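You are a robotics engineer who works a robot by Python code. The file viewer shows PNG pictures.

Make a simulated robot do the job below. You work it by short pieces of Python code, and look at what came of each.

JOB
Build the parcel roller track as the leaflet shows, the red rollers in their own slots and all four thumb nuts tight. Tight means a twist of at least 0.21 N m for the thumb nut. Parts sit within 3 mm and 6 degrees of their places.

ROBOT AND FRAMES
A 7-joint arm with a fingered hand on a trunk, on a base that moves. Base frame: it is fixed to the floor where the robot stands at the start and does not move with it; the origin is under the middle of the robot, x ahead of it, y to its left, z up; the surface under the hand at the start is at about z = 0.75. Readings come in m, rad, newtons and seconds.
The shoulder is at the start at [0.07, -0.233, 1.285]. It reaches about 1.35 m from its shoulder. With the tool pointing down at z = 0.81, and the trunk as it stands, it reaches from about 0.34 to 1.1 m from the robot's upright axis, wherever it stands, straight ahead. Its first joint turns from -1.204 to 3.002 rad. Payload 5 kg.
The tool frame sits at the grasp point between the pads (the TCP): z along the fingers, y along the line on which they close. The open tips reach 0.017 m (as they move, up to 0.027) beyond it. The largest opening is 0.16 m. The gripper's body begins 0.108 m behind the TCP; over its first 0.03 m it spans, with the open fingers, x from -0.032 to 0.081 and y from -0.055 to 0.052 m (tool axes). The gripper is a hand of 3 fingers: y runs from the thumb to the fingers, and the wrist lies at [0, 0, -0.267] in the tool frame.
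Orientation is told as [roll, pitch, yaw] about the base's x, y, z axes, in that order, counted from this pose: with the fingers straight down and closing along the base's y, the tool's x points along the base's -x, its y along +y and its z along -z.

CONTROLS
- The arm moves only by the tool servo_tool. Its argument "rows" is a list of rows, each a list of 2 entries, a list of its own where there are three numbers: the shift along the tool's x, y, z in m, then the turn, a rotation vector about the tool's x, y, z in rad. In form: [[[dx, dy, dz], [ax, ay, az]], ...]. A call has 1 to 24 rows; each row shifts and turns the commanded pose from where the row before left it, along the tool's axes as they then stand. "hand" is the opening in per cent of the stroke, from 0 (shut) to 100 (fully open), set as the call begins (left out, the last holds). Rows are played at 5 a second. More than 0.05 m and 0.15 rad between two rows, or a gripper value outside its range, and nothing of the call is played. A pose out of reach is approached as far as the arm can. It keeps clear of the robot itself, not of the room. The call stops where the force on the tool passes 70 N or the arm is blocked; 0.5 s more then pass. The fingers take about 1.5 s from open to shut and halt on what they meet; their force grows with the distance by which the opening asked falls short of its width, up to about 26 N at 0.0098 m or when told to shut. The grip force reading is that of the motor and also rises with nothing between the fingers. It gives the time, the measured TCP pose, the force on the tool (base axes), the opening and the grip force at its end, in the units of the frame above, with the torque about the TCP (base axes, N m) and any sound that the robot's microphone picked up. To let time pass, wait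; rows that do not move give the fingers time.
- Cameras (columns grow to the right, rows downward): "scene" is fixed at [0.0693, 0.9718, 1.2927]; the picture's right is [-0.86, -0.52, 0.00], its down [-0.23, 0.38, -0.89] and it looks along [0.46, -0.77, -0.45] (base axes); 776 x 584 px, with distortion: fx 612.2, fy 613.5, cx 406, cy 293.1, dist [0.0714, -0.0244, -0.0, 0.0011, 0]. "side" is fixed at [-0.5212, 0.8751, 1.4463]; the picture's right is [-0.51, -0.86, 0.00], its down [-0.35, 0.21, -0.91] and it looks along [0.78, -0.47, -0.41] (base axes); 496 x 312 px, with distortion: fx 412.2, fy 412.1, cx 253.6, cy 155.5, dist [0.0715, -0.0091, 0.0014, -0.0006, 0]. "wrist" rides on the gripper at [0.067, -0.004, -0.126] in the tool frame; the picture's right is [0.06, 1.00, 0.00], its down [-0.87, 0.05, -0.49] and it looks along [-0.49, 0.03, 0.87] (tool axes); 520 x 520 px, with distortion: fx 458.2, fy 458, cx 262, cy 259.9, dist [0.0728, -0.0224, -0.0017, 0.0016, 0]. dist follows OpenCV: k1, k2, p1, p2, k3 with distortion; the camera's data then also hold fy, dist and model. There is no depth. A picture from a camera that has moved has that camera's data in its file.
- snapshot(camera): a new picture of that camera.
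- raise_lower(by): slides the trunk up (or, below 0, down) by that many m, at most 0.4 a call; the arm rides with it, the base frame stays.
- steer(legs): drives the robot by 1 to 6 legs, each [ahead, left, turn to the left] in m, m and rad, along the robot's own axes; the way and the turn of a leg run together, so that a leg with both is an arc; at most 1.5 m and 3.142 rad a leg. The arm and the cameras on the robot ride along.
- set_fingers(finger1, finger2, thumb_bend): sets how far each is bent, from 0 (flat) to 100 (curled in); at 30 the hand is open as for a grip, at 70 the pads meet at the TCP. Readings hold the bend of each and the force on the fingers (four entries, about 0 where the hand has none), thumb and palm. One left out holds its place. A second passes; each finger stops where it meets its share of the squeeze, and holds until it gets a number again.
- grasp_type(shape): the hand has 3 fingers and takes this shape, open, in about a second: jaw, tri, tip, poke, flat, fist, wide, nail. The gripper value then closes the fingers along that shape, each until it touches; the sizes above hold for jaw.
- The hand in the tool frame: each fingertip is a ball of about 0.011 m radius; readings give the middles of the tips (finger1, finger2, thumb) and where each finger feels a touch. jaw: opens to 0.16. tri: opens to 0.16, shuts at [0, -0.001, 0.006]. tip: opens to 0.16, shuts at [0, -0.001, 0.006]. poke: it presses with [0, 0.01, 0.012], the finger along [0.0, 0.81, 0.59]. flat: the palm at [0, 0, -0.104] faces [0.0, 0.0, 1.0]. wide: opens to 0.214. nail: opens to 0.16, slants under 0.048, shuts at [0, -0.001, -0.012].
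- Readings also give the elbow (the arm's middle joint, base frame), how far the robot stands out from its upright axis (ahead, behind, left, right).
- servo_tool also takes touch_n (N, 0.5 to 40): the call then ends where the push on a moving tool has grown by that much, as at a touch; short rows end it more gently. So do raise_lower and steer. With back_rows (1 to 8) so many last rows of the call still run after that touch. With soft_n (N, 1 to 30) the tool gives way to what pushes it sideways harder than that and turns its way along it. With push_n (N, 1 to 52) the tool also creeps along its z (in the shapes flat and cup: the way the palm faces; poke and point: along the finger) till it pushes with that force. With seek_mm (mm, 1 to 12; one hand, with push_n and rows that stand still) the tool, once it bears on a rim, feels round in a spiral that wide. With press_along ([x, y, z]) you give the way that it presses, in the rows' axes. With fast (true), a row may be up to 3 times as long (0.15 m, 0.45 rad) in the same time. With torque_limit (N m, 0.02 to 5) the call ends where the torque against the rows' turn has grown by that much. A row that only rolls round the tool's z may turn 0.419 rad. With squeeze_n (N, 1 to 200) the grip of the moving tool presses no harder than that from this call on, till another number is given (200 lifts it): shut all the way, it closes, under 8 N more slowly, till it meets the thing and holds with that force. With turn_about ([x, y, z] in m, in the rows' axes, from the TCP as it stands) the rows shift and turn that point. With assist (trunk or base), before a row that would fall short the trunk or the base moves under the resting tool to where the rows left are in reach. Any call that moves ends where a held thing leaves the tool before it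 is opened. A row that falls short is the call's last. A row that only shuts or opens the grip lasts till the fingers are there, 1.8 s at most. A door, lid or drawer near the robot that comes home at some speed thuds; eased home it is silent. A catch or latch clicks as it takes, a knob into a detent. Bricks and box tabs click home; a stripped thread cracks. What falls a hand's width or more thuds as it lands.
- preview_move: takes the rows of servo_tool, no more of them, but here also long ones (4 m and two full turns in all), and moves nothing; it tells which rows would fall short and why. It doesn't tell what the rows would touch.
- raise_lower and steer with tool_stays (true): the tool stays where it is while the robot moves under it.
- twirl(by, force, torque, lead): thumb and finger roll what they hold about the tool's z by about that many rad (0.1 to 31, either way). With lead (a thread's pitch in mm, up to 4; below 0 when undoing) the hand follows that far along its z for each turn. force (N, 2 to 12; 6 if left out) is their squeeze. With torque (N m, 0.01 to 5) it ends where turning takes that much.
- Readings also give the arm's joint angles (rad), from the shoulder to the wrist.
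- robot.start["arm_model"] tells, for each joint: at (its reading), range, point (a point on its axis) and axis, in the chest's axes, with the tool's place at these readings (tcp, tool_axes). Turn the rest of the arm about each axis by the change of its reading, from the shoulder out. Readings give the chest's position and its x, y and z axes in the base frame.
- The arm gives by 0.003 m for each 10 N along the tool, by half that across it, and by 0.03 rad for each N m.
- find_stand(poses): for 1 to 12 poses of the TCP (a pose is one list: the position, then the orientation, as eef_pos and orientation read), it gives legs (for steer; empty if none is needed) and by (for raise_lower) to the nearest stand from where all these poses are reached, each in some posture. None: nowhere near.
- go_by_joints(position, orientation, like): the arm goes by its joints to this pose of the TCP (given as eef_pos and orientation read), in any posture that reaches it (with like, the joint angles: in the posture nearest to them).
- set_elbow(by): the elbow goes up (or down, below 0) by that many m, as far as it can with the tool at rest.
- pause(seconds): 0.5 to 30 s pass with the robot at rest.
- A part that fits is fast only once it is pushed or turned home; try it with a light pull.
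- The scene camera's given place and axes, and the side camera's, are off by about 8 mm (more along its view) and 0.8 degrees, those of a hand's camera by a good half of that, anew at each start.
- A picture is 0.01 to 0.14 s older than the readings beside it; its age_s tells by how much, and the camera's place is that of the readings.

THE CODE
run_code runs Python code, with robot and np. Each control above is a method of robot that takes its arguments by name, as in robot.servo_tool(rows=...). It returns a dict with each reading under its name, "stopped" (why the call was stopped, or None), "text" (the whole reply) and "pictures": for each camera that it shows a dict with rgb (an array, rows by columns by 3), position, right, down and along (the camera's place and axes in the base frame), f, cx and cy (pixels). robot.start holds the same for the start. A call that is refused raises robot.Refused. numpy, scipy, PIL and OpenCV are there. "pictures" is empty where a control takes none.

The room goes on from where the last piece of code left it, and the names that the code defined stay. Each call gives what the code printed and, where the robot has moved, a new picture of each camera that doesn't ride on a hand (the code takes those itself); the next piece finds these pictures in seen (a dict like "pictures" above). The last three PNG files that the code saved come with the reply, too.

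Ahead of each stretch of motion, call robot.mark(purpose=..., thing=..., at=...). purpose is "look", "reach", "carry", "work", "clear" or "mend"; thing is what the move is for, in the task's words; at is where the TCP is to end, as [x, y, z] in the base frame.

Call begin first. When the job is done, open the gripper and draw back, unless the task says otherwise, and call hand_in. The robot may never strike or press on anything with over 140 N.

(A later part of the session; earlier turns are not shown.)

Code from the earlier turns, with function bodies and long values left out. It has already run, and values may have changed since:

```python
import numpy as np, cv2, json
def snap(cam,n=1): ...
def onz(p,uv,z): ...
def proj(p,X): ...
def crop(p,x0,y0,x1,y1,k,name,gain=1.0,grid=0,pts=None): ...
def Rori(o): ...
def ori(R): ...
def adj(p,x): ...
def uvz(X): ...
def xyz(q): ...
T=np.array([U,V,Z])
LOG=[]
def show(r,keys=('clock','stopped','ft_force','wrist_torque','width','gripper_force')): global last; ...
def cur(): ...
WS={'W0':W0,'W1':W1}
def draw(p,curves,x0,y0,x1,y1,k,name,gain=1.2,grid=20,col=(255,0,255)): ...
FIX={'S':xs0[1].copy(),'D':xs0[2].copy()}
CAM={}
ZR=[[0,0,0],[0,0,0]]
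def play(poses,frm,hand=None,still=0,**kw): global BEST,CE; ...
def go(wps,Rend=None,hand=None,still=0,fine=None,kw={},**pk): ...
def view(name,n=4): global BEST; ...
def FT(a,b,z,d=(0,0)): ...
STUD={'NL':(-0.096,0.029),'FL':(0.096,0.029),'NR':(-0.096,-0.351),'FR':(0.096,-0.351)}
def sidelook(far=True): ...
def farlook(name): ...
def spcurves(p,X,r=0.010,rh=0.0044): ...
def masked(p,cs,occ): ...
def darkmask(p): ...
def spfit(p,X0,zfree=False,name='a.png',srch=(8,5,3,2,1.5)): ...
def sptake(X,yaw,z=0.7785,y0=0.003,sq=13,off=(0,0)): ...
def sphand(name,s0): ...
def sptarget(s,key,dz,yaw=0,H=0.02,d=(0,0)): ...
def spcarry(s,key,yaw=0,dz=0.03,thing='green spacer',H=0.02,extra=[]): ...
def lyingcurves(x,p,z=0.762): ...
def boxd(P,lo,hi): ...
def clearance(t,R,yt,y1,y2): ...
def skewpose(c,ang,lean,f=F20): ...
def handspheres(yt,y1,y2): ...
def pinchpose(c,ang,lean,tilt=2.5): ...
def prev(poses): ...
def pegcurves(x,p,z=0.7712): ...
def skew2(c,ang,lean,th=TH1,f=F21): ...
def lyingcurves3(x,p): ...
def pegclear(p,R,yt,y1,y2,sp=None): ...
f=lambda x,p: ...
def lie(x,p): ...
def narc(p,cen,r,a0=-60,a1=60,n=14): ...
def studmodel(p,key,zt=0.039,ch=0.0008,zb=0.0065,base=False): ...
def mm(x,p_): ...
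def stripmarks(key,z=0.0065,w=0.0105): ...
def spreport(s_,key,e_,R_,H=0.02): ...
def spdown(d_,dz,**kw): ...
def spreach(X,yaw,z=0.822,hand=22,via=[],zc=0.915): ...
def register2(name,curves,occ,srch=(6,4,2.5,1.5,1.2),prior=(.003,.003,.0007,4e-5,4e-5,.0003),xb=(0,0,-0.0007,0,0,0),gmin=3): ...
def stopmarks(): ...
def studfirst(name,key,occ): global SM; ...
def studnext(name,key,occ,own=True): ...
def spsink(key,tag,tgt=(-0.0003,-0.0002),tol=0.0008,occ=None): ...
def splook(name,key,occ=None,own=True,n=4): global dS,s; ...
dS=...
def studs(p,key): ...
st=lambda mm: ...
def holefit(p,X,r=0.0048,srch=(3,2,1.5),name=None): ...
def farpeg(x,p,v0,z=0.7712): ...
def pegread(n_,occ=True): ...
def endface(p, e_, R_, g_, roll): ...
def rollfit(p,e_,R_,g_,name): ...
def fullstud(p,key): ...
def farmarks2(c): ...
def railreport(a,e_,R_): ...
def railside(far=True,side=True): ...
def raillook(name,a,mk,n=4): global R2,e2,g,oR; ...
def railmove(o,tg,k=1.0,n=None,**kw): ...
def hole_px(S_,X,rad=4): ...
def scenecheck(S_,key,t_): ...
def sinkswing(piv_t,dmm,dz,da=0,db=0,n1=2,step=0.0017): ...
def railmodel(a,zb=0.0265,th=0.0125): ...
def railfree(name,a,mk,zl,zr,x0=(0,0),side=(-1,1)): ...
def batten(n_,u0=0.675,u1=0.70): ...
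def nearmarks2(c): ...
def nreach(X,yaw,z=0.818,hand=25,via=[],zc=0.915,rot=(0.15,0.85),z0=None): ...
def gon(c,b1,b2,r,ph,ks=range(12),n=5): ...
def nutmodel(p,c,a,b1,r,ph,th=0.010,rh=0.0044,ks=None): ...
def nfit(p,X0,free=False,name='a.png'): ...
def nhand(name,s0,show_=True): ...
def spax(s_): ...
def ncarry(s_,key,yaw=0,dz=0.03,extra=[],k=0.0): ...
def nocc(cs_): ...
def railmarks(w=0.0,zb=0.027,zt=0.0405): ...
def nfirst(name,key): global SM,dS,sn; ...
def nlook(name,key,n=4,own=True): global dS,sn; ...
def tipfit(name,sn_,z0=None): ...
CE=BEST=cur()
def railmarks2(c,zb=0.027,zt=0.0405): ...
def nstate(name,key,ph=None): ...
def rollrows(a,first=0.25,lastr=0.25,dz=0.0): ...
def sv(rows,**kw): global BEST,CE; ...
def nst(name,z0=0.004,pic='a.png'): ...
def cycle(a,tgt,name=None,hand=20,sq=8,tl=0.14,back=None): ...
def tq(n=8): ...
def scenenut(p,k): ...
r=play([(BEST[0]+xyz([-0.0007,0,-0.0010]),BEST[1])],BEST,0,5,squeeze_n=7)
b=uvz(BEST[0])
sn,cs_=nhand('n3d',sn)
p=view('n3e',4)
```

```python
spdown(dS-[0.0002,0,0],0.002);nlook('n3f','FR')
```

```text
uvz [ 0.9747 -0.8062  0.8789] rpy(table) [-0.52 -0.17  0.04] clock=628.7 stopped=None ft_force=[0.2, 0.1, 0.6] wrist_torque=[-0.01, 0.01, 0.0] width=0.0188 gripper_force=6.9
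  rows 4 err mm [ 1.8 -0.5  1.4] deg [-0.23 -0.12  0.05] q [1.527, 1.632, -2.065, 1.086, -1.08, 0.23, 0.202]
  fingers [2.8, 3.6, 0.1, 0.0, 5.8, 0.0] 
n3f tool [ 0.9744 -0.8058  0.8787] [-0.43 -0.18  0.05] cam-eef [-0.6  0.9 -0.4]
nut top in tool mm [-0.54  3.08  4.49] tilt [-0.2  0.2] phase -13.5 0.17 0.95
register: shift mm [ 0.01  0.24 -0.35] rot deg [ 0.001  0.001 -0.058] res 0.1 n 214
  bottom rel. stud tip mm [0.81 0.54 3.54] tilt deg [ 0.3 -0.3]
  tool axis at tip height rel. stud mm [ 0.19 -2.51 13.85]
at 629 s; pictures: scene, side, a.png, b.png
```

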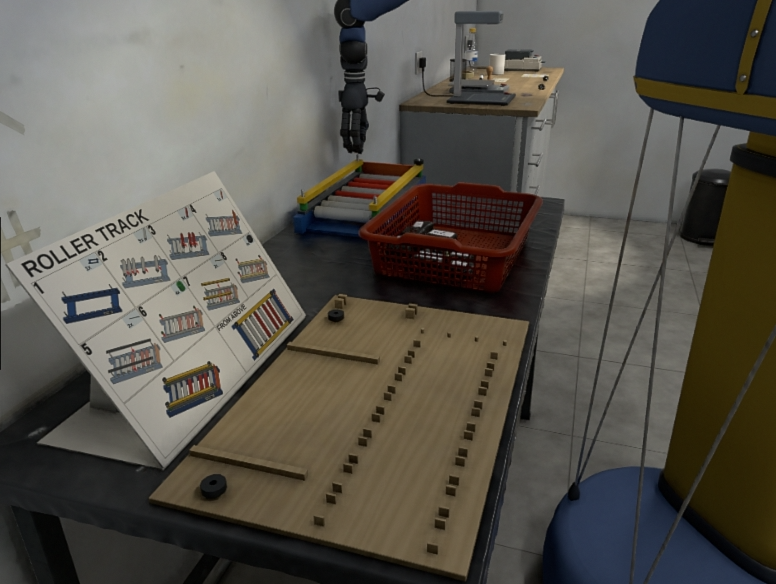

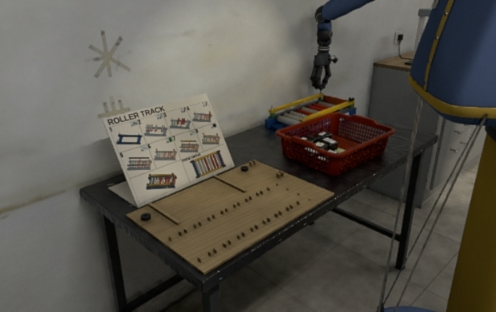

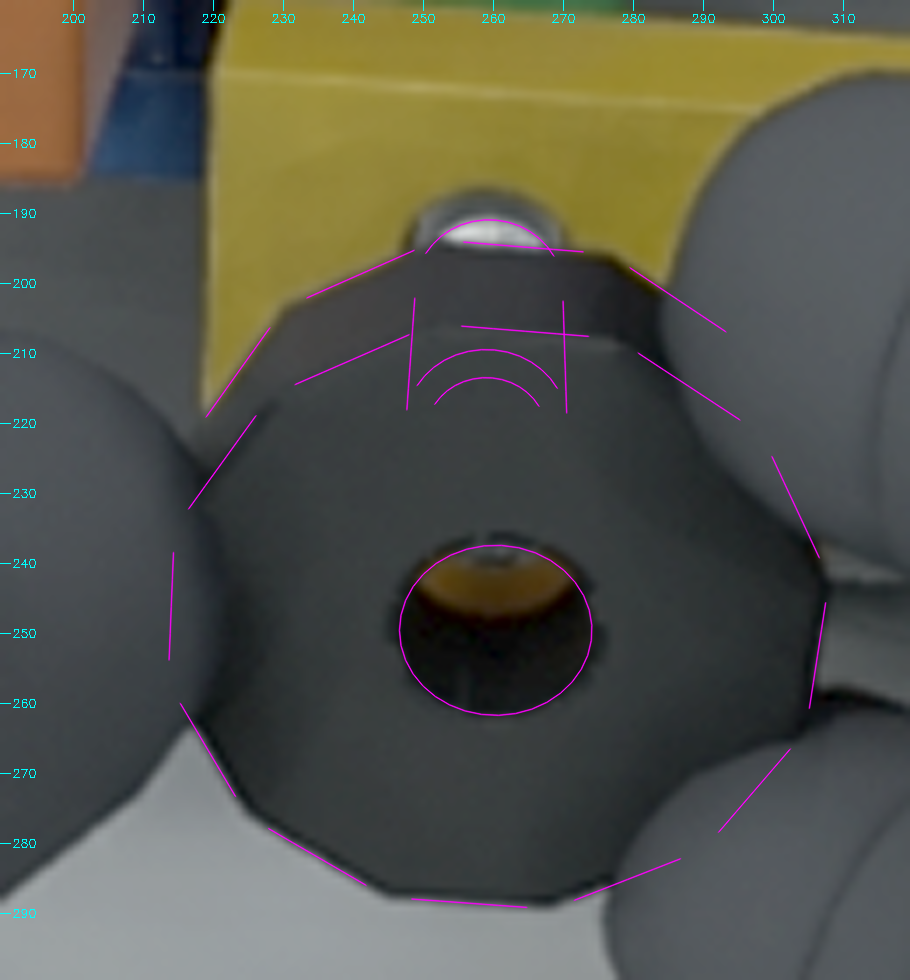

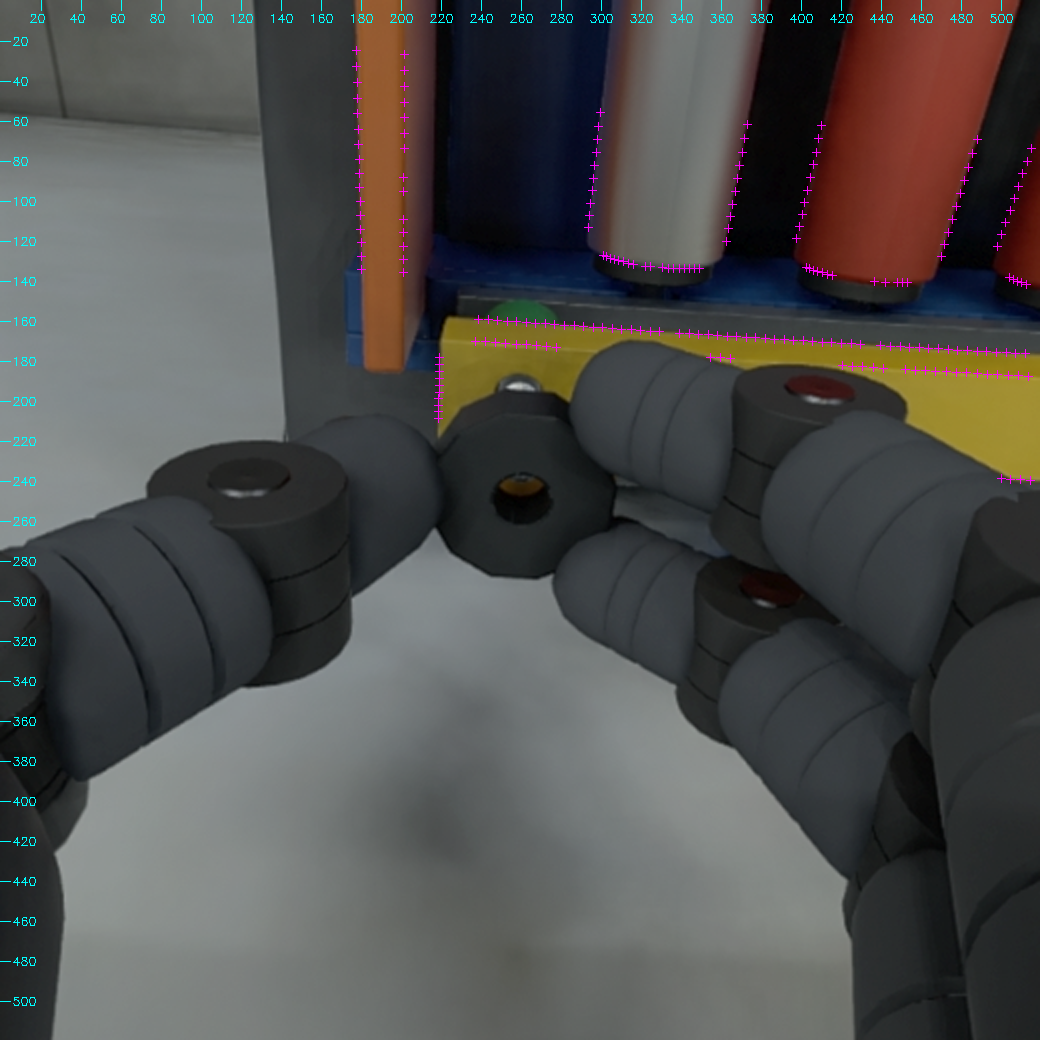

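```python
def nsink(corr,depth,step=0.0015,tn=2.5):
    b=BEST[0].copy();Rb=BEST[1];n=int(np.ceil(depth/step))
    ps=[(b+xyz([corr[0],corr[1],0])*min(1,(i+1)/1.5)+xyz([0,0,-depth/n*(i+1)]),Rb) for i in range(n)]
    r=play(ps,BEST,None,0,touch_n=tn);print(r['fingertips']);return r
nsink((-0.0005,-0.0004),0.0185);nlook('n3g','FR')
```

```text
uvz [ 0.9736 -0.8055  0.8644] rpy(table) [-0.52 -0.17  0.04] clock=631.8 stopped=stopped in row 13: the force on the tool changed by as much as was asked; the commanded pose now lies on the row's line, as far along as the tool got ft_force=[1.4, -0.6, -0.7] wrist_torque=[-0.03, -0.04, -0.02] width=0.0193 gripper_force=6.7
  rows 13 err mm [-0.3  0.6  4.2] deg [-0.08  0.   -0.01] q [1.499, 1.623, -2.082, 1.086, -1.037, 0.25, 0.223]
  fingers [2.9, 4.3, 0.0, 0.1, 6.2, 0.0] 
[[0.0152, 0.0192, 0.0061], [-0.0151, 0.0188, 0.0056], [0.0004, -0.0212, 0.0054]]
n3g tool [ 0.9727 -0.8057  0.8642] [-0.43 -0.18  0.03] cam-eef [-1.6 -0.3 -0.3]
nut top in tool mm [-0.78  2.76  4.49] tilt [-1.6 -0.7] phase -12.3 0.1 0.95
register: shift mm [-0.28  0.12 -0.27] rot deg [ 0.001 -0.001 -0.05 ] res 0.1 n 150
  bottom rel. stud tip mm [ -0.5   -0.02 -10.82] tilt deg [ 1.8 -1.1]
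  tool axis at tip height rel. stud mm [-1.76 -2.51 -0.52]
at 632 s; pictures: scene, side, a.png, b.png
```

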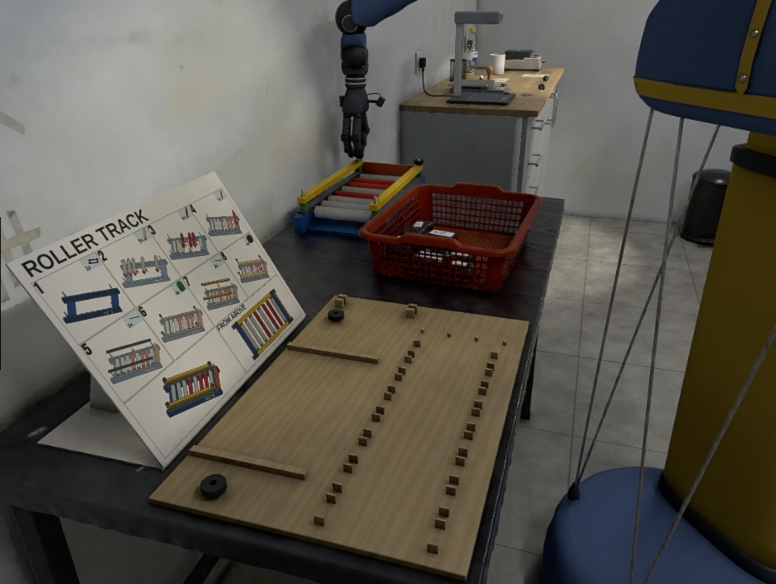

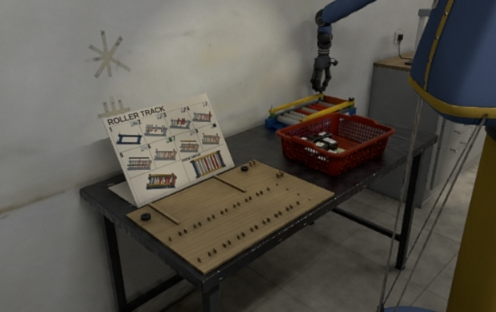

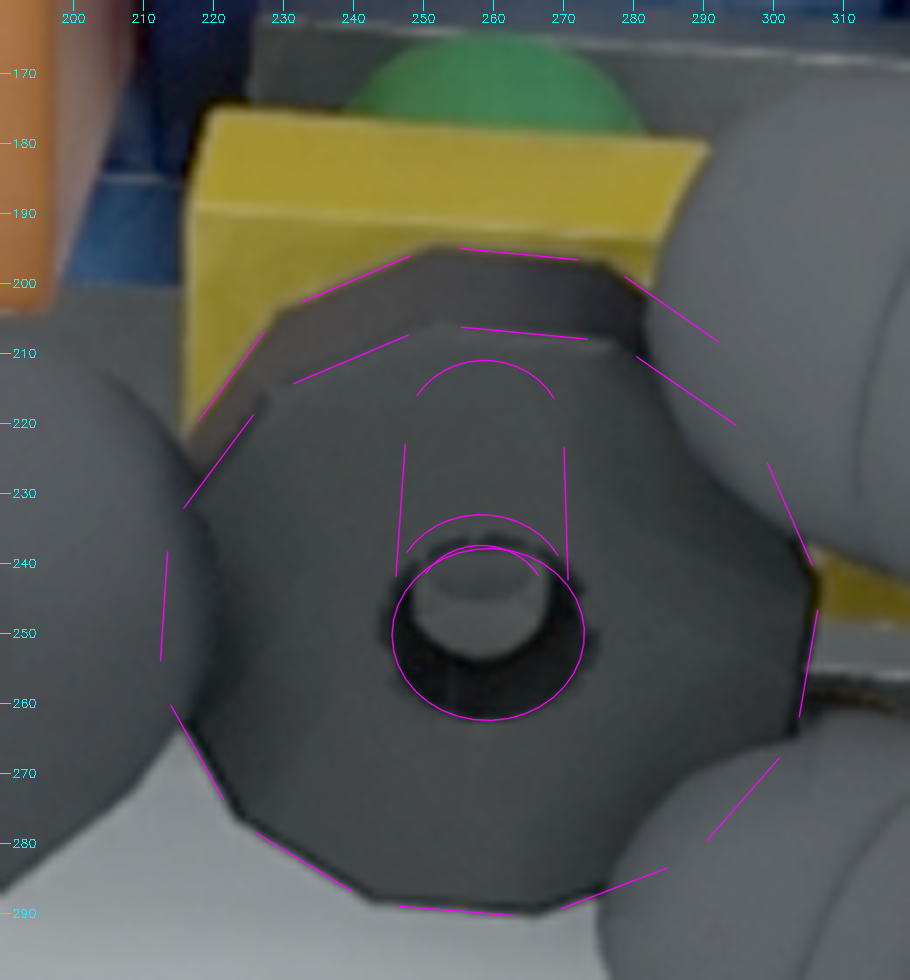

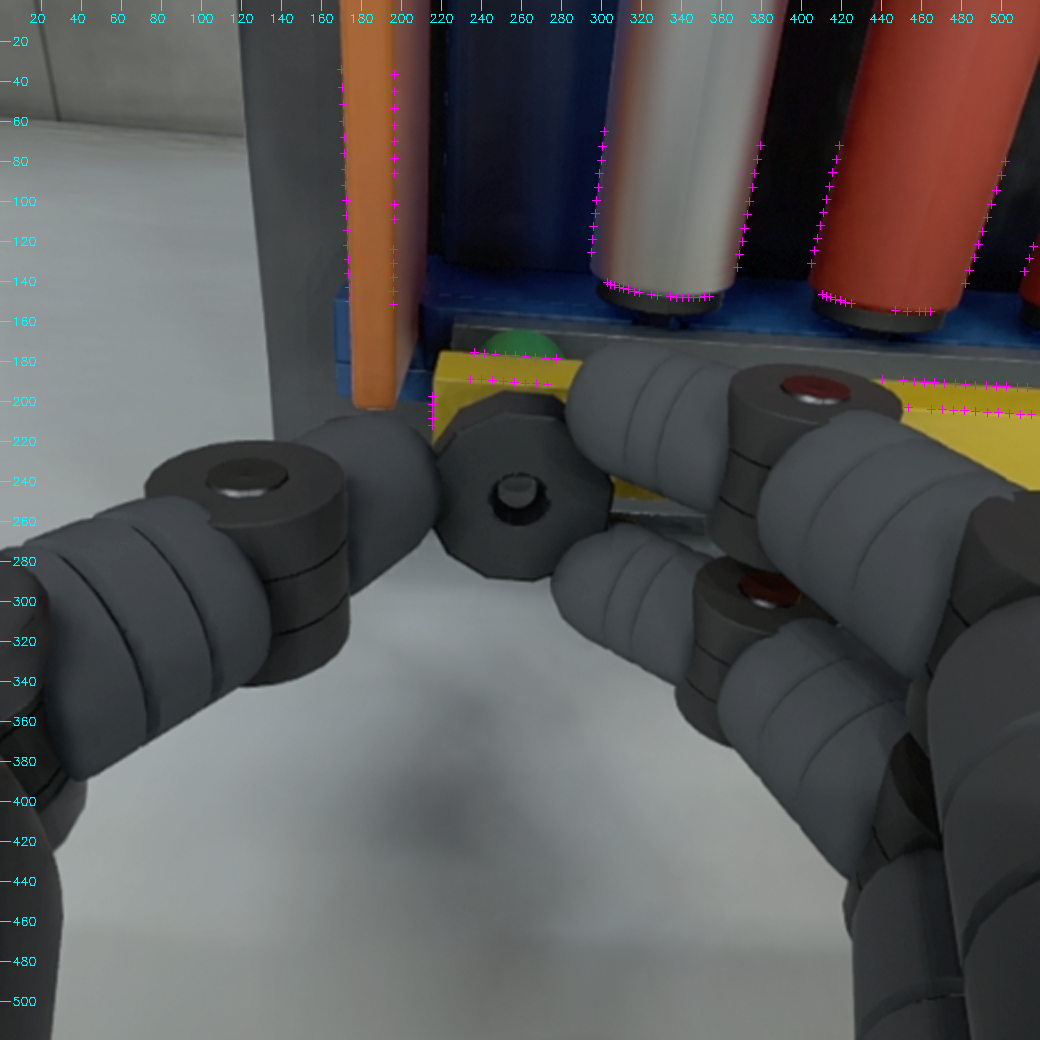

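```python
robot.mark(purpose='work',thing='black thumb nut',at=list(FT(*STUD['FR'],0.0615)))
def yawnow(): return np.degrees(ori(T@cur()[1]))[2]
a=np.radians(yawnow()+41)
r=sv([ZR]+[[[0,0,0],[0,0,a/6]]]*6,push_n=2.5,torque_limit=0.15,turn_about=[float(sn[0]),float(sn[1]),0.0])
view('n3h',4);x,h=nst('n3h');crop(CAM['n3h'],0,0,520,520,2,'b.png',1.3)
```

```text
uvz [ 0.9718 -0.8051  0.8615] rpy(table) [ -0.06  -0.23 -41.1 ] clock=633.6 stopped=None ft_force=[3.2, -2.2, 0.8] wrist_torque=[0.02, 0.03, 0.0] width=0.0181 gripper_force=7.3
   q [1.463, 1.62, -2.059, 1.089, -1.026, 0.257, 0.949] fingers [3.4, 4.5, 0.0, 0.0, 6.5, 0.0] [np.float64(19.2), np.float64(19.7), np.float64(-21.2)]  
n3h tool [ 0.972  -0.8049  0.8617] [ -0.11  -0.21 -41.08] cam-eef [0.4 0.3 0.4]
  n3h: nut top in tool [-1.18  2.89  4.28] phase -12.6 res 0.25; top over stud tip 1.60 side 0.15 res 0.08
at 634 s; pictures: scene, side, a.png, b.png
```

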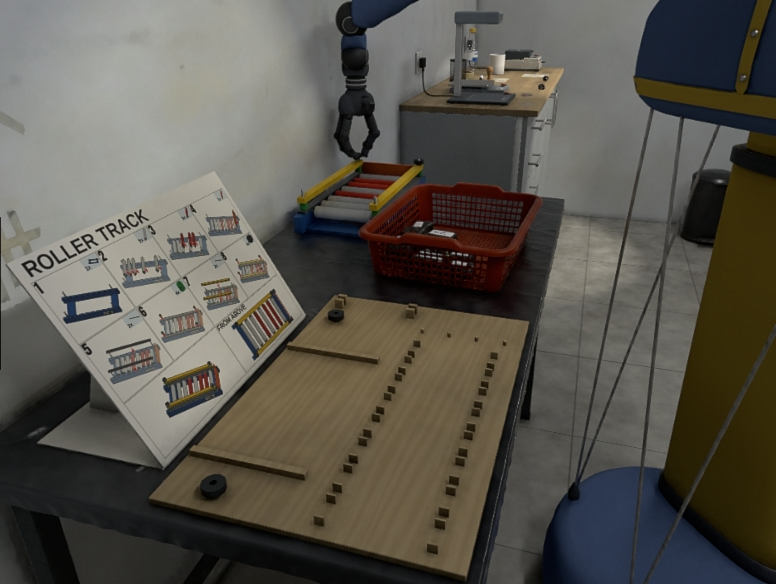

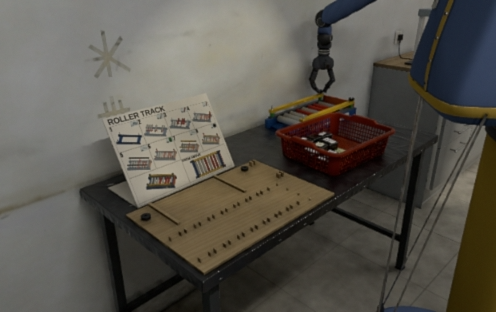

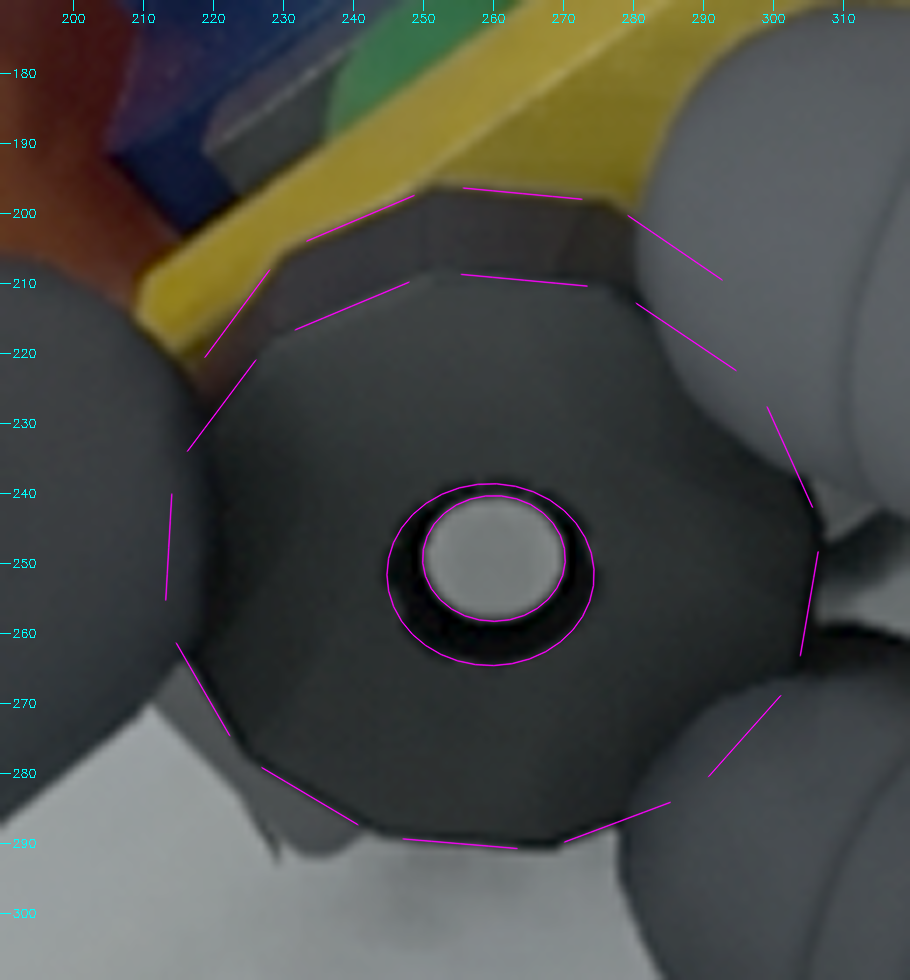

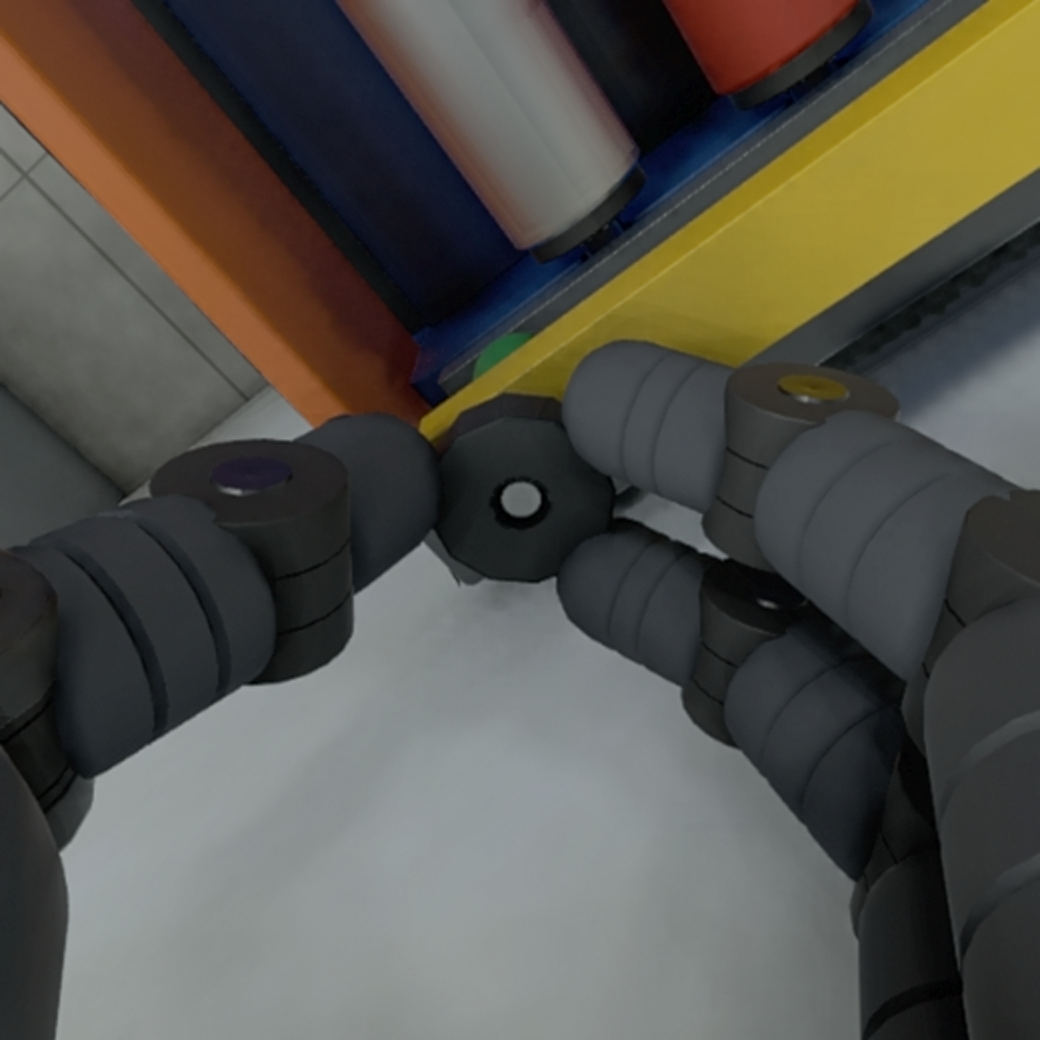

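```python
p=CAM['n3h'];print(uvz(onz(p,np.array([229.,290.]),0.752)),uvz(onz(p,np.array([242.,288.]),0.752)))
p=CAM['n3g'];print(uvz(onz(p,np.array([143.,218.]),0.752)),uvz(onz(p,np.array([318.,258.]),0.752)),uvz(onz(p,np.array([318.,265.]),0.752)))
e_,R_=WS['n3h']['tool'];C=uvz(e_+R_@x[:3]);print('nut centre',C)
pS=adj(snap('scene',6),FIX['S']);c=proj(pS,e_).round().astype(int)
pts=[proj(pS,e_+R_@np.array(q)) for q in [(-0.028,0.068,-0.054),(-0.002,0.068,-0.054),(0.013,-0.077,-0.054),(-0.013,-0.077,-0.054),(0,0,0)]]
crop(pS,c[0]-45,c[1]-70,c[0]+45,c[1]+20,10,'a.png',1.6,10,pts=pts)
pD=adj(snap('side',6),FIX['D']);c=proj(pD,e_).round().astype(int)
pts=[proj(pD,e_+R_@np.array(q)) for q in [(-0.028,0.068,-0.054),(0.028,0.068,-0.054),(0.013,-0.077,-0.054),(-0.013,-0.077,-0.054),(0,0,0)]]
crop(pD,c[0]-30,c[1]-45,c[0]+30,c[1]+15,14,'b.png',1.6,10,pts=pts)
```

```text
[ 1.0296 -0.8693  0.752 ] [ 1.0333 -0.8623  0.752 ]
[ 1.0154 -0.8658  0.752 ] [ 1.0346 -0.7659  0.752 ] [ 1.0393 -0.7653  0.752 ]
nut centre [ 0.9748 -0.8035  0.8574]
at 634 s; pictures: a.png, b.png
```

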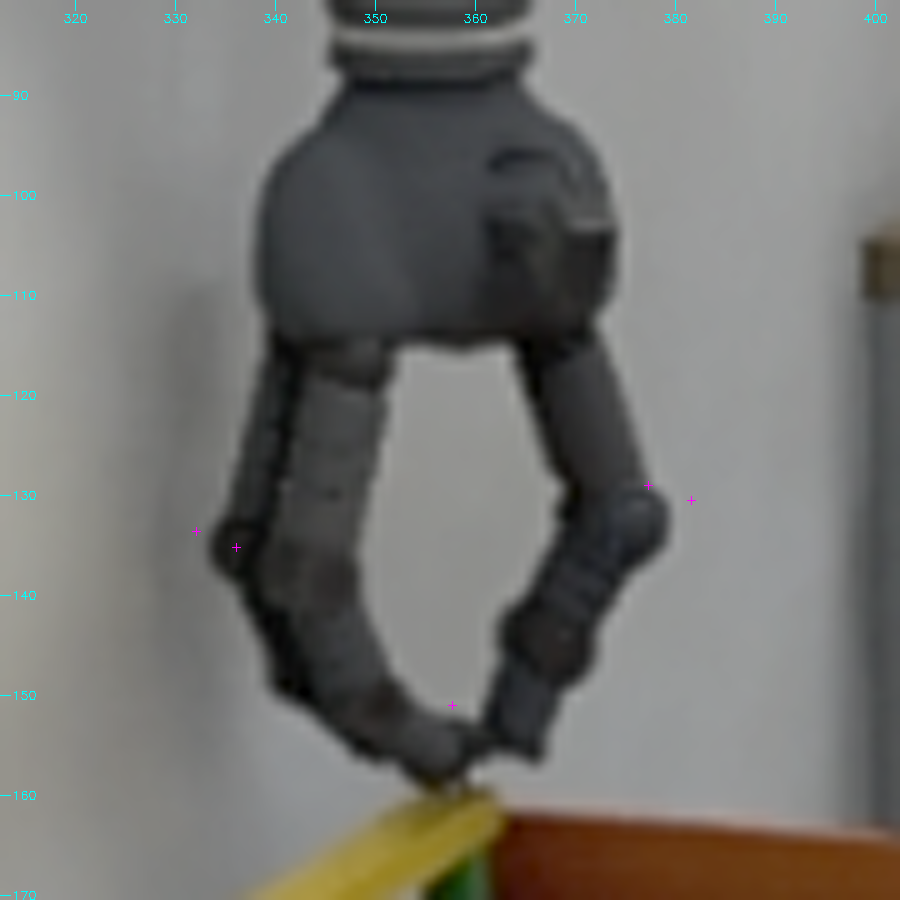

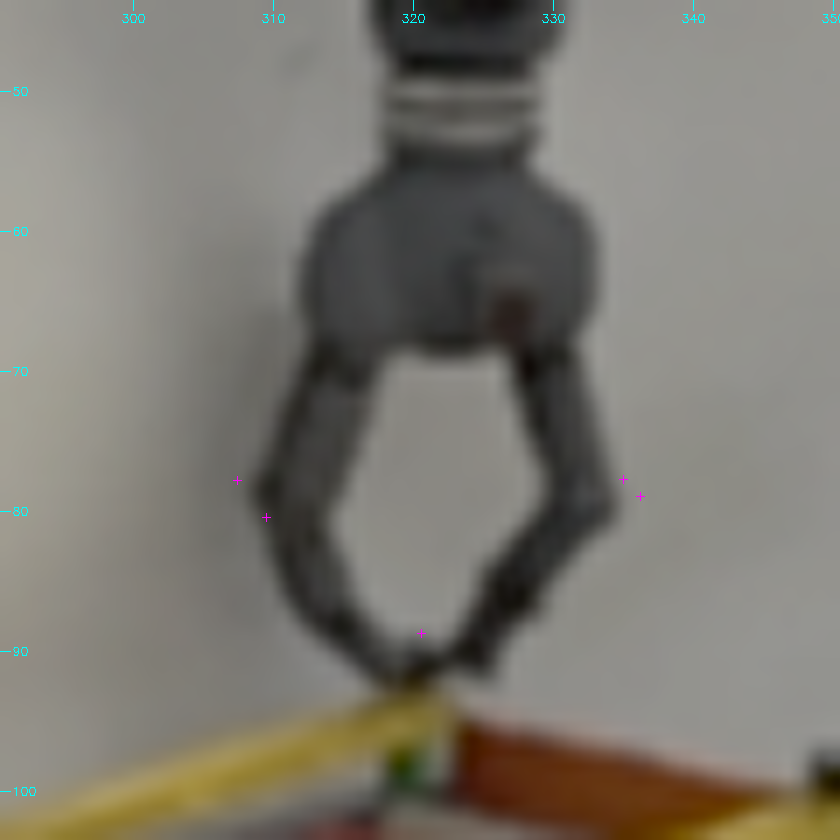

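```python
def q_(r): print(f"   t{r['clock']} uvz{np.round(uvz(r['eef_pos']),4)} yaw {yawnow():.1f} F{r['ft_force']} Tz {r['wrist_torque'][2]} ff{[r['finger forces'][i] for i in(0,1,4)]} y{[round(f[1]*1000,1) for f in r['fingertips']]}",r['stopped'] or '',[l for l in r['text'].split('\n') if l.split(':')[0] not in r and not l.startswith('stopped')] or '',r.get('sound',''))
def sq_(rows,quiet=False,**kw):
    global CE,BEST,last
    r=robot.servo_tool(rows=rows,**kw);last=r;LOG.append({k:v for k,v in r.items() if k!='pictures'});CE=BEST=cur()
    if not quiet or r['stopped'] or np.linalg.norm(r['ft_force'])>2.5:q_(r)
    return r
def swingback(y0,tgt,hand=21):
    e_,R_=cur();d=np.array(tgt)-uvz(e_);d[:2]*=0.7*(np.abs(d[:2])>0.0008) if np.abs(d[:2]).max()<0.002 else 1;d[2]*=(abs(d[2])>0.0005)
    a=np.radians(yawnow()-y0);a=a if a<0 else a-2*np.pi
    rows=[[list(xyz(d)@R_),[0,0,0]]] if np.abs(d).max()<0.002 else [ZR,[list(xyz(d)@R_),[0,0,0]]]
    return sq_(rows+rollrows(a,0.3,0.3),hand=hand,quiet=True)
def stroke(y1,sq=8,tl=0.14,step=None):
    a=np.radians(yawnow()-y1)%(2*np.pi)
    rows=rollrows(a,0.3,0.3) if step is None else [[[0,0,0],[0,0,a/int(np.ceil(a/step))]]]*int(np.ceil(a/step))
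    return sq_([ZR]+rows,hand=0,squeeze_n=sq,torque_limit=tl)
def run(n,C,y0,y1,h,name,zmin=0.8555):
    for i in range(n):
        r=swingback(y0,(C[0],C[1],max(zmin,0.8545+h+0.0032)))
        if r['stopped'] or np.linalg.norm(r['ft_force'])>4:print('HALT');return h
        a=np.radians(yawnow()-y1)%(2*np.pi);r=stroke(y1);h-=0.00018*a
        if r['stopped'] or np.linalg.norm(r['ft_force'])>9:print('HALT');break
    view(name,3);x,h=nst(name);return h
CF=(0.9746,-0.8034)
h=run(3,CF,46,-40,0.0016,'n3i')
```

```text
t639.6 uvz[ 0.9741 -0.8023  0.8583] yaw -40.2 F[0.3, 1.4, 0.0] Tz 0.02 ff[3.7, 3.4, 5.3] y[15.7, 17.3, -25.9]   
   t643.6 uvz[ 0.9749 -0.8013  0.859 ] yaw -40.4 F[2.1, 2.0, -0.2] Tz 0.06 ff[4.3, 4.5, 6.0] y[16.0, 16.2, -26.1]   
   t648.7 uvz[ 0.9733 -0.8029  0.8597] yaw -40.3 F[-3.6, 4.1, 0.1] Tz 0.05 ff[5.6, 3.0, 4.9] y[15.7, 18.4, -23.4]   
n3i tool [ 0.973  -0.803   0.8596] [ -0.25  -0.05 -40.31] cam-eef [-0.7 -0.3 -0.2]
  n3i: nut top in tool [-1.59  0.54  3.41] phase 2.0 res 0.22; top over stud tip 0.95 side 0.06 res 0.04
at 649 s; pictures: scene, side, a.png
```

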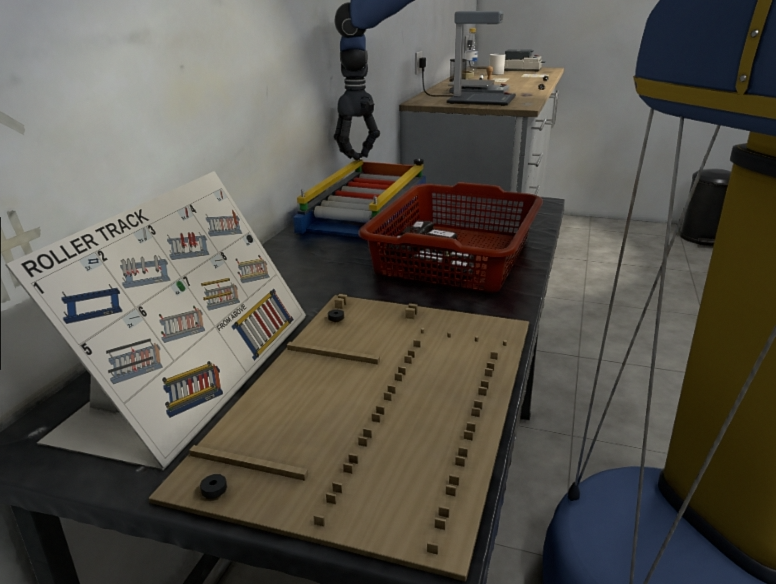

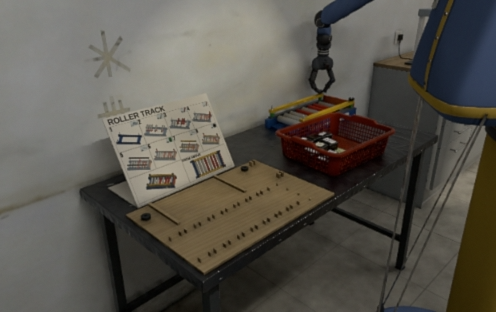

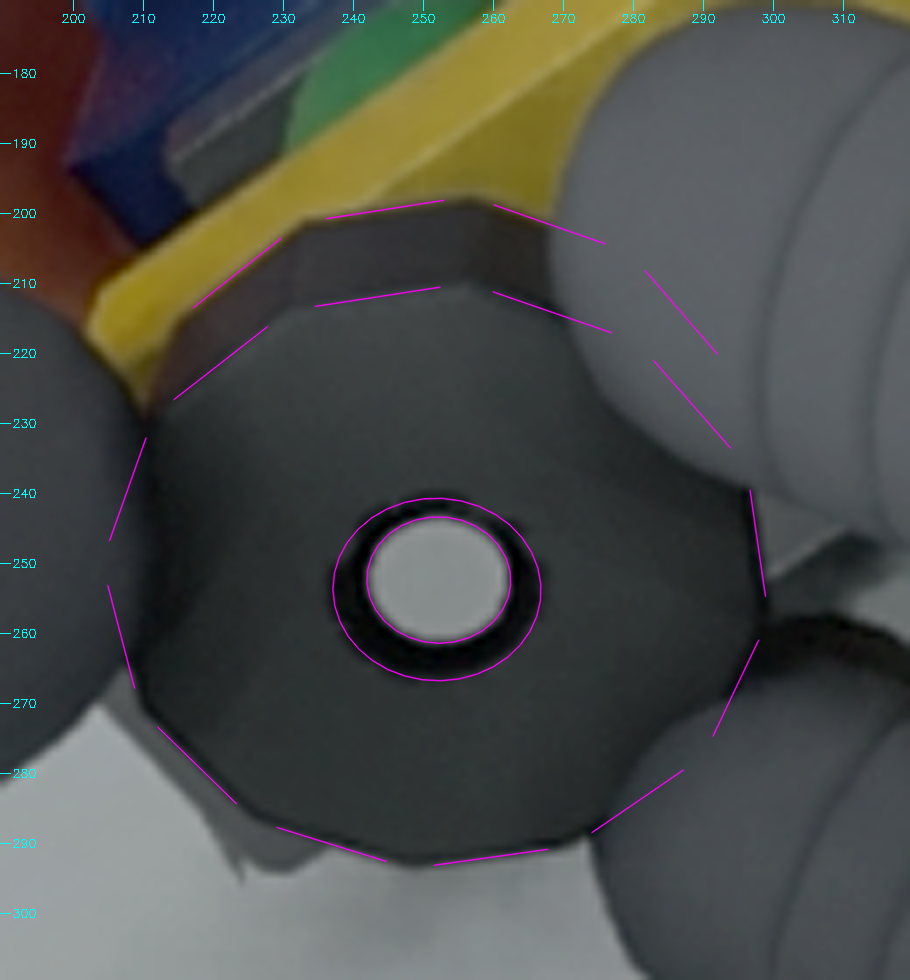

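```python
for l in LOG[-6:]:print(l['clock'],uvz(l['eef_pos']),l['ft_force'],l['finger forces'])
def swingback(y0,tgt,hand=21):
    e_,R_=cur();d=np.array(tgt)-uvz(e_);big=np.abs(d).max()>0.0025
    d[:2]*=(1 if big else 0.6)*(np.abs(d[:2])>0.0013);d[2]*=(abs(d[2])>0.0009)*(1 if big else 0.8)
    a=np.radians(yawnow()-y0);a=a if a<0 else a-2*np.pi
    rows=[ZR,[list(xyz(d)@R_),[0,0,0]]] if big else [[list(xyz(d)@R_),[0,0,0]]]
    return sq_(rows+rollrows(a,0.3,0.3),hand=hand,quiet=True)
h=run(6,CF,46,-40,h,'n3j')
```

```text
637.1 [ 0.9715 -0.8034  0.8589] [-0.1, 0.6, 0.9] [0.1, 0.1, 0.0, 0.0, 0.0, 0.1]
639.6 [ 0.9741 -0.8023  0.8583] [0.3, 1.4, 0.0] [3.7, 3.4, 0.0, 0.0, 5.3, 0.0]
641.3 [ 0.9722 -0.802   0.8596] [0.5, -0.2, 0.3] [0.0, 0.0, 0.0, 0.0, 0.0, 0.0]
643.6 [ 0.9749 -0.8013  0.859 ] [2.1, 2.0, -0.2] [4.3, 4.5, 0.0, 0.1, 6.0, 0.0]
646.3 [ 0.9723 -0.8044  0.8587] [-0.7, 0.2, 0.3] [0.1, 0.0, 0.1, 0.1, 0.0, 0.0]
648.7 [ 0.9733 -0.8029  0.8597] [-3.6, 4.1, 0.1] [5.6, 3.0, 0.0, 0.0, 4.9, 0.0]
   t654.0 uvz[ 0.9736 -0.8023  0.8582] yaw -40.4 F[-1.2, 3.0, -0.2] Tz 0.02 ff[4.7, 5.1, 6.8] y[15.0, 17.1, -22.3]   
   t659.1 uvz[ 0.9722 -0.8019  0.8594] yaw -40.3 F[-4.9, 4.7, 1.0] Tz 0.06 ff[5.1, 4.0, 4.9] y[15.4, 19.4, -24.3]   
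   t663.0 uvz[ 0.9714 -0.803   0.8586] yaw -40.4 F[-8.8, 3.6, -0.1] Tz 0.05 ff[8.2, 2.1, 6.7] y[15.5, 21.1, -22.1]   
HALT
n3j tool [ 0.9717 -0.8033  0.8584] [ -0.24  -0.02 -40.28] cam-eef [ 0.5 -0.7 -0.3]
  n3j: nut top in tool [-1.86  1.67  3.29] phase -11.3 res 0.35; top over stud tip 0.00 side 0.00 res 0.43
at 663 s; pictures: scene, side, a.png
```

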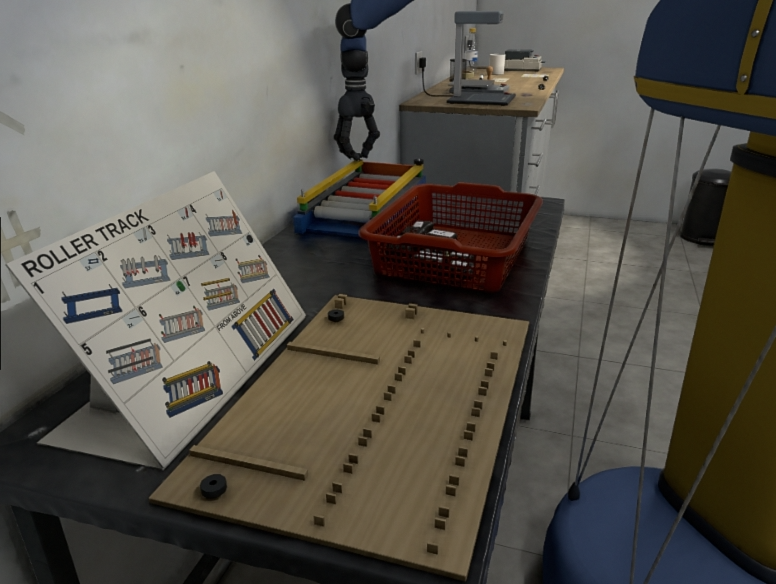

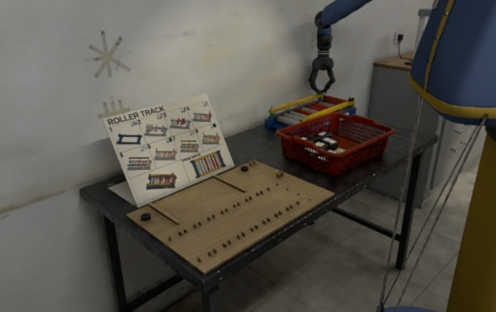

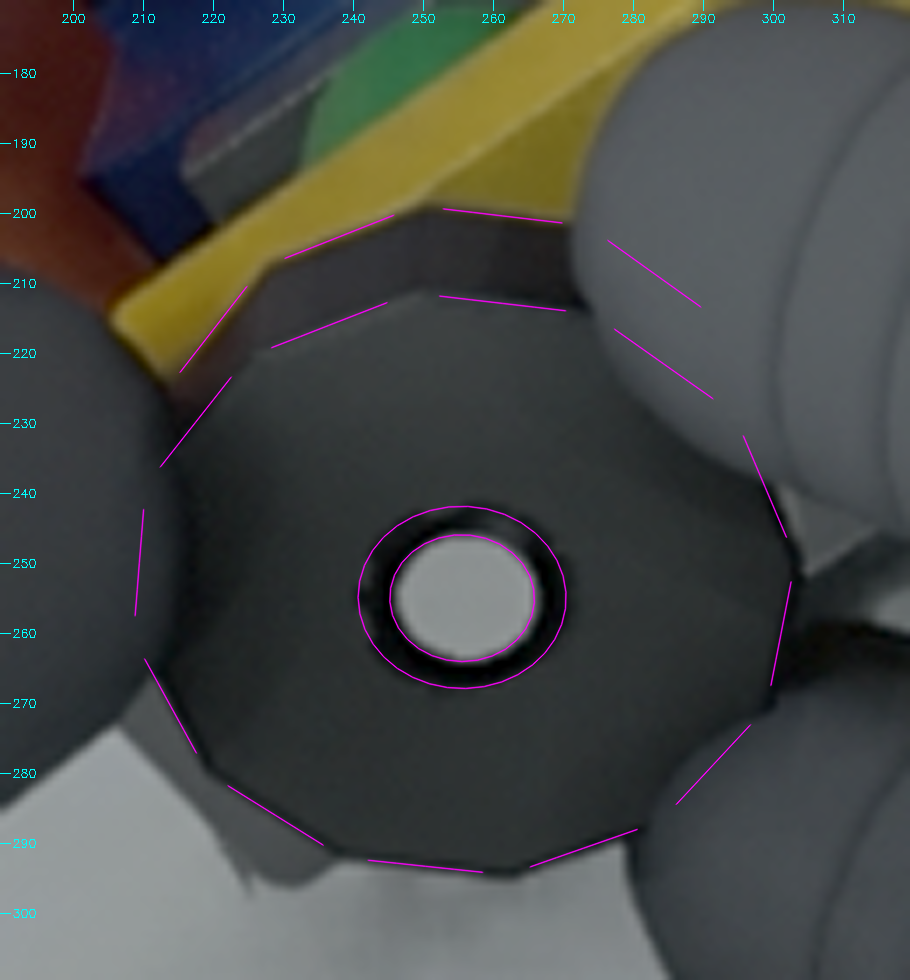

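```python
for l in LOG[-13:]:
    R_=Rori(l['orientation']);print(l['clock'],np.round(uvz(l['eef_pos']),4),round(np.degrees(ori(T@R_))[2],1),np.round(np.degrees(ori(T@R_))[:2],2),'Ftool',np.round(np.array(l['ft_force'])@R_,1),l['wrist_torque'],l['joint angles'],[round(f[1]*1000,1) for f in l['fingertips']])
for n_ in('n3h','n3i','n3j'):
    x,_=nst(n_,pic=None);e_,R_=WS[n_]['tool'];print(uvz(e_+R_@x[:3]))
```

```text
633.6 [ 0.9718 -0.8051  0.8615] -41.1 [-0.06 -0.23] Ftool [-3.9 -0.5 -0.8] [0.02, 0.03, 0.0] [1.463, 1.62, -2.059, 1.089, -1.026, 0.257, 0.949] [19.2, 19.7, -21.2]
637.1 [ 0.9715 -0.8034  0.8589] 46.0 [0.06 0.17] Ftool [-0.5  0.4 -0.9] [0.0, 0.01, -0.01] [1.335, 1.609, -1.953, 1.082, -1.014, 0.276, -0.562] [26.8, 27.4, -28.6]
639.6 [ 0.9741 -0.8023  0.8583] -40.2 [ 0.11 -0.23] Ftool [0.3 1.4 0. ] [-0.02, 0.03, 0.02] [1.271, 1.611, -1.892, 1.087, -1.0, 0.278, 0.951] [15.7, 17.3, -25.9]
641.3 [ 0.9722 -0.802   0.8596] 46.3 [ 0.   -0.11] Ftool [-0.1 -0.5 -0.3] [0.0, 0.0, -0.01] [1.161, 1.611, -1.791, 1.089, -1.0, 0.286, -0.557] [27.0, 27.8, -29.4]
643.6 [ 0.9749 -0.8013  0.859 ] -40.4 [-0.06 -0.17] Ftool [-1.   2.7  0.2] [0.03, 0.0, 0.06] [1.107, 1.607, -1.738, 1.086, -1.0, 0.284, 0.958] [16.0, 16.2, -26.1]
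646.3 [ 0.9723 -0.8044  0.8587] 46.2 [0.   0.06] Ftool [ 0.2  0.7 -0.3] [0.02, -0.01, 0.02] [1.007, 1.611, -1.651, 1.087, -0.988, 0.295, -0.55] [28.2, 27.7, -28.9]
648.7 [ 0.9733 -0.8029  0.8597] -40.3 [-0.29 -0.06] Ftool [ 5.   2.1 -0.1] [0.03, 0.0, 0.05] [0.965, 1.609, -1.609, 1.091, -0.991, 0.291, 0.965] [15.7, 18.4, -23.4]
651.8 [ 0.9725 -0.8041  0.8578] 46.4 [-0.11  0.17] Ftool [-0.3 -0.1  0.6] [-0.04, -0.01, -0.01] [0.876, 1.609, -1.532, 1.089, -0.977, 0.3, -0.546] [27.6, 27.2, -29.2]
654.0 [ 0.9736 -0.8023  0.8582] -40.4 [0.   0.11] Ftool [2.4 2.2 0.2] [0.02, -0.04, 0.02] [0.84, 1.609, -1.499, 1.091, -0.976, 0.305, 0.972] [15.0, 17.1, -22.3]
657.0 [ 0.9731 -0.8054  0.8589] 46.3 [-0.17  0.17] Ftool [-0.1  0.5  0.9] [0.02, 0.01, 0.03] [0.763, 1.613, -1.426, 1.094, -0.97, 0.304, -0.536] [28.4, 26.6, -29.1]
659.1 [ 0.9722 -0.8019  0.8594] -40.3 [0.23 0.  ] Ftool [ 6.5  2.1 -1. ] [0.01, 0.0, 0.06] [0.737, 1.613, -1.405, 1.096, -0.962, 0.312, 0.979] [15.4, 19.4, -24.3]
660.7 [ 0.9739 -0.8051  0.8587] 46.6 [0.17 0.06] Ftool [ 0.2  0.7 -0.4] [0.01, 0.0, 0.0] [0.667, 1.607, -1.337, 1.082, -0.969, 0.318, -0.543] [26.6, 28.3, -28.5]
663.0 [ 0.9714 -0.803   0.8586] -40.4 [-0.29 -0.06] Ftool [ 9.5 -0.6  0.1] [0.0, 0.08, 0.05] [0.642, 1.607, -1.318, 1.089, -0.965, 0.314, 0.979] [15.5, 21.1, -22.1]
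  n3h: nut top in tool [-1.18  2.89  4.28] phase -12.6 res 0.25; top over stud tip 1.60 side 0.15 res 0.08
[ 0.9748 -0.8035  0.8574]
  n3i: nut top in tool [-1.59  0.54  3.41] phase 2.0 res 0.22; top over stud tip 0.95 side 0.06 res 0.04
[ 0.9745 -0.8037  0.8562]
  n3j: nut top in tool [-1.86  1.67  3.29] phase -11.3 res 0.35; top over stud tip 0.00 side 0.00 res 0.43
[ 0.9741 -0.8033  0.8551]
at 663 s; pictures: none, as the robot has not moved
```

```python
def swingback(y0,z,hand=21,shift=(0,0)):
    e_,R_=cur();dz=z-uvz(e_)[2];dz*=(abs(dz)>0.0009)*0.85
    a=np.radians(yawnow()-y0);a=a if a<0 else a-2*np.pi
    return sq_([[list(xyz([shift[0],shift[1],dz])@R_),[0,0,0]]]+rollrows(a,0.3,0.3),hand=hand,quiet=True)
def stroke(y1,C=None,sq=8,tl=0.14,step=None):
    a=np.radians(yawnow()-y1)%(2*np.pi);e_,R_=cur();pre=[]
    if C is not None:
        d=np.array(C[:2])-uvz(e_)[:2]
        if np.linalg.norm(d)>0.0012:pre=[[list(xyz([d[0]*0.7,d[1]*0.7,0])@R_),[0,0,0]]]
    rows=rollrows(a,0.3,0.3) if step is None else [[[0,0,0],[0,0,a/int(np.ceil(a/step))]]]*int(np.ceil(a/step))
    return sq_(pre+[ZR]+rows,hand=0,squeeze_n=sq,torque_limit=tl)
def run(n,C,y0,y1,h,name,zmin=0.8555,shift=(0,0)):
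    for i in range(n):
        r=swingback(y0,max(zmin,0.8545+h+0.0032),shift=shift if i==0 else (0,0))
        if r['stopped'] or np.linalg.norm(r['ft_force'])>4:print('HALT');return h
        a=np.radians(yawnow()-y1)%(2*np.pi);r=stroke(y1,C);h-=0.00018*a
        if r['stopped'] or np.linalg.norm(r['ft_force'])>11:print('HALT');break
    view(name,3);x,h=nst(name);e_,R_=WS[name]['tool'];print('  nut centre',uvz(e_+R_@x[:3]));return h
CF=(0.9740,-0.8035)
h=run(5,CF,45,-40,0.0,'n3k')
```

```text
t668.2 uvz[ 0.974  -0.8044  0.8591] yaw -40.4 F[-1.8, 2.2, 0.6] Tz 0.07 ff[4.2, 3.7, 5.4] y[16.1, 16.7, -22.9]   
   t672.3 uvz[ 0.9744 -0.8028  0.8558] yaw -40.2 F[-2.6, 2.1, 0.1] Tz 0.03 ff[3.8, 3.6, 6.0] y[16.5, 16.4, -23.7]   
   t676.4 uvz[ 0.9749 -0.8044  0.8568] yaw -40.3 F[1.1, -1.7, 1.1] Tz 0.03 ff[3.1, 2.4, 6.3] y[19.2, 16.6, -23.5]   
   t681.5 uvz[ 0.9749 -0.8046  0.8565] yaw -40.0 F[-2.7, 1.2, 0.1] Tz 0.04 ff[4.6, 2.6, 6.8] y[19.6, 18.5, -23.8]   
   t686.7 uvz[ 0.9744 -0.8034  0.858 ] yaw -40.6 F[-2.2, -1.6, 1.0] Tz 0.01 ff[4.1, 3.1, 9.6] y[17.8, 19.3, -24.2]   
n3k tool [ 0.9735 -0.8033  0.8576] [  0.06  -0.09 -40.63] cam-eef [-1.9  0.2 -0.8]
  n3k: nut top in tool [-0.24  0.41  2.9 ] phase -14.0 res 0.27; top over stud tip -1.11 side 0.05 res 0.15
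  nut centre [ 0.9739 -0.8031  0.8547]
at 687 s; pictures: scene, side, a.png
```

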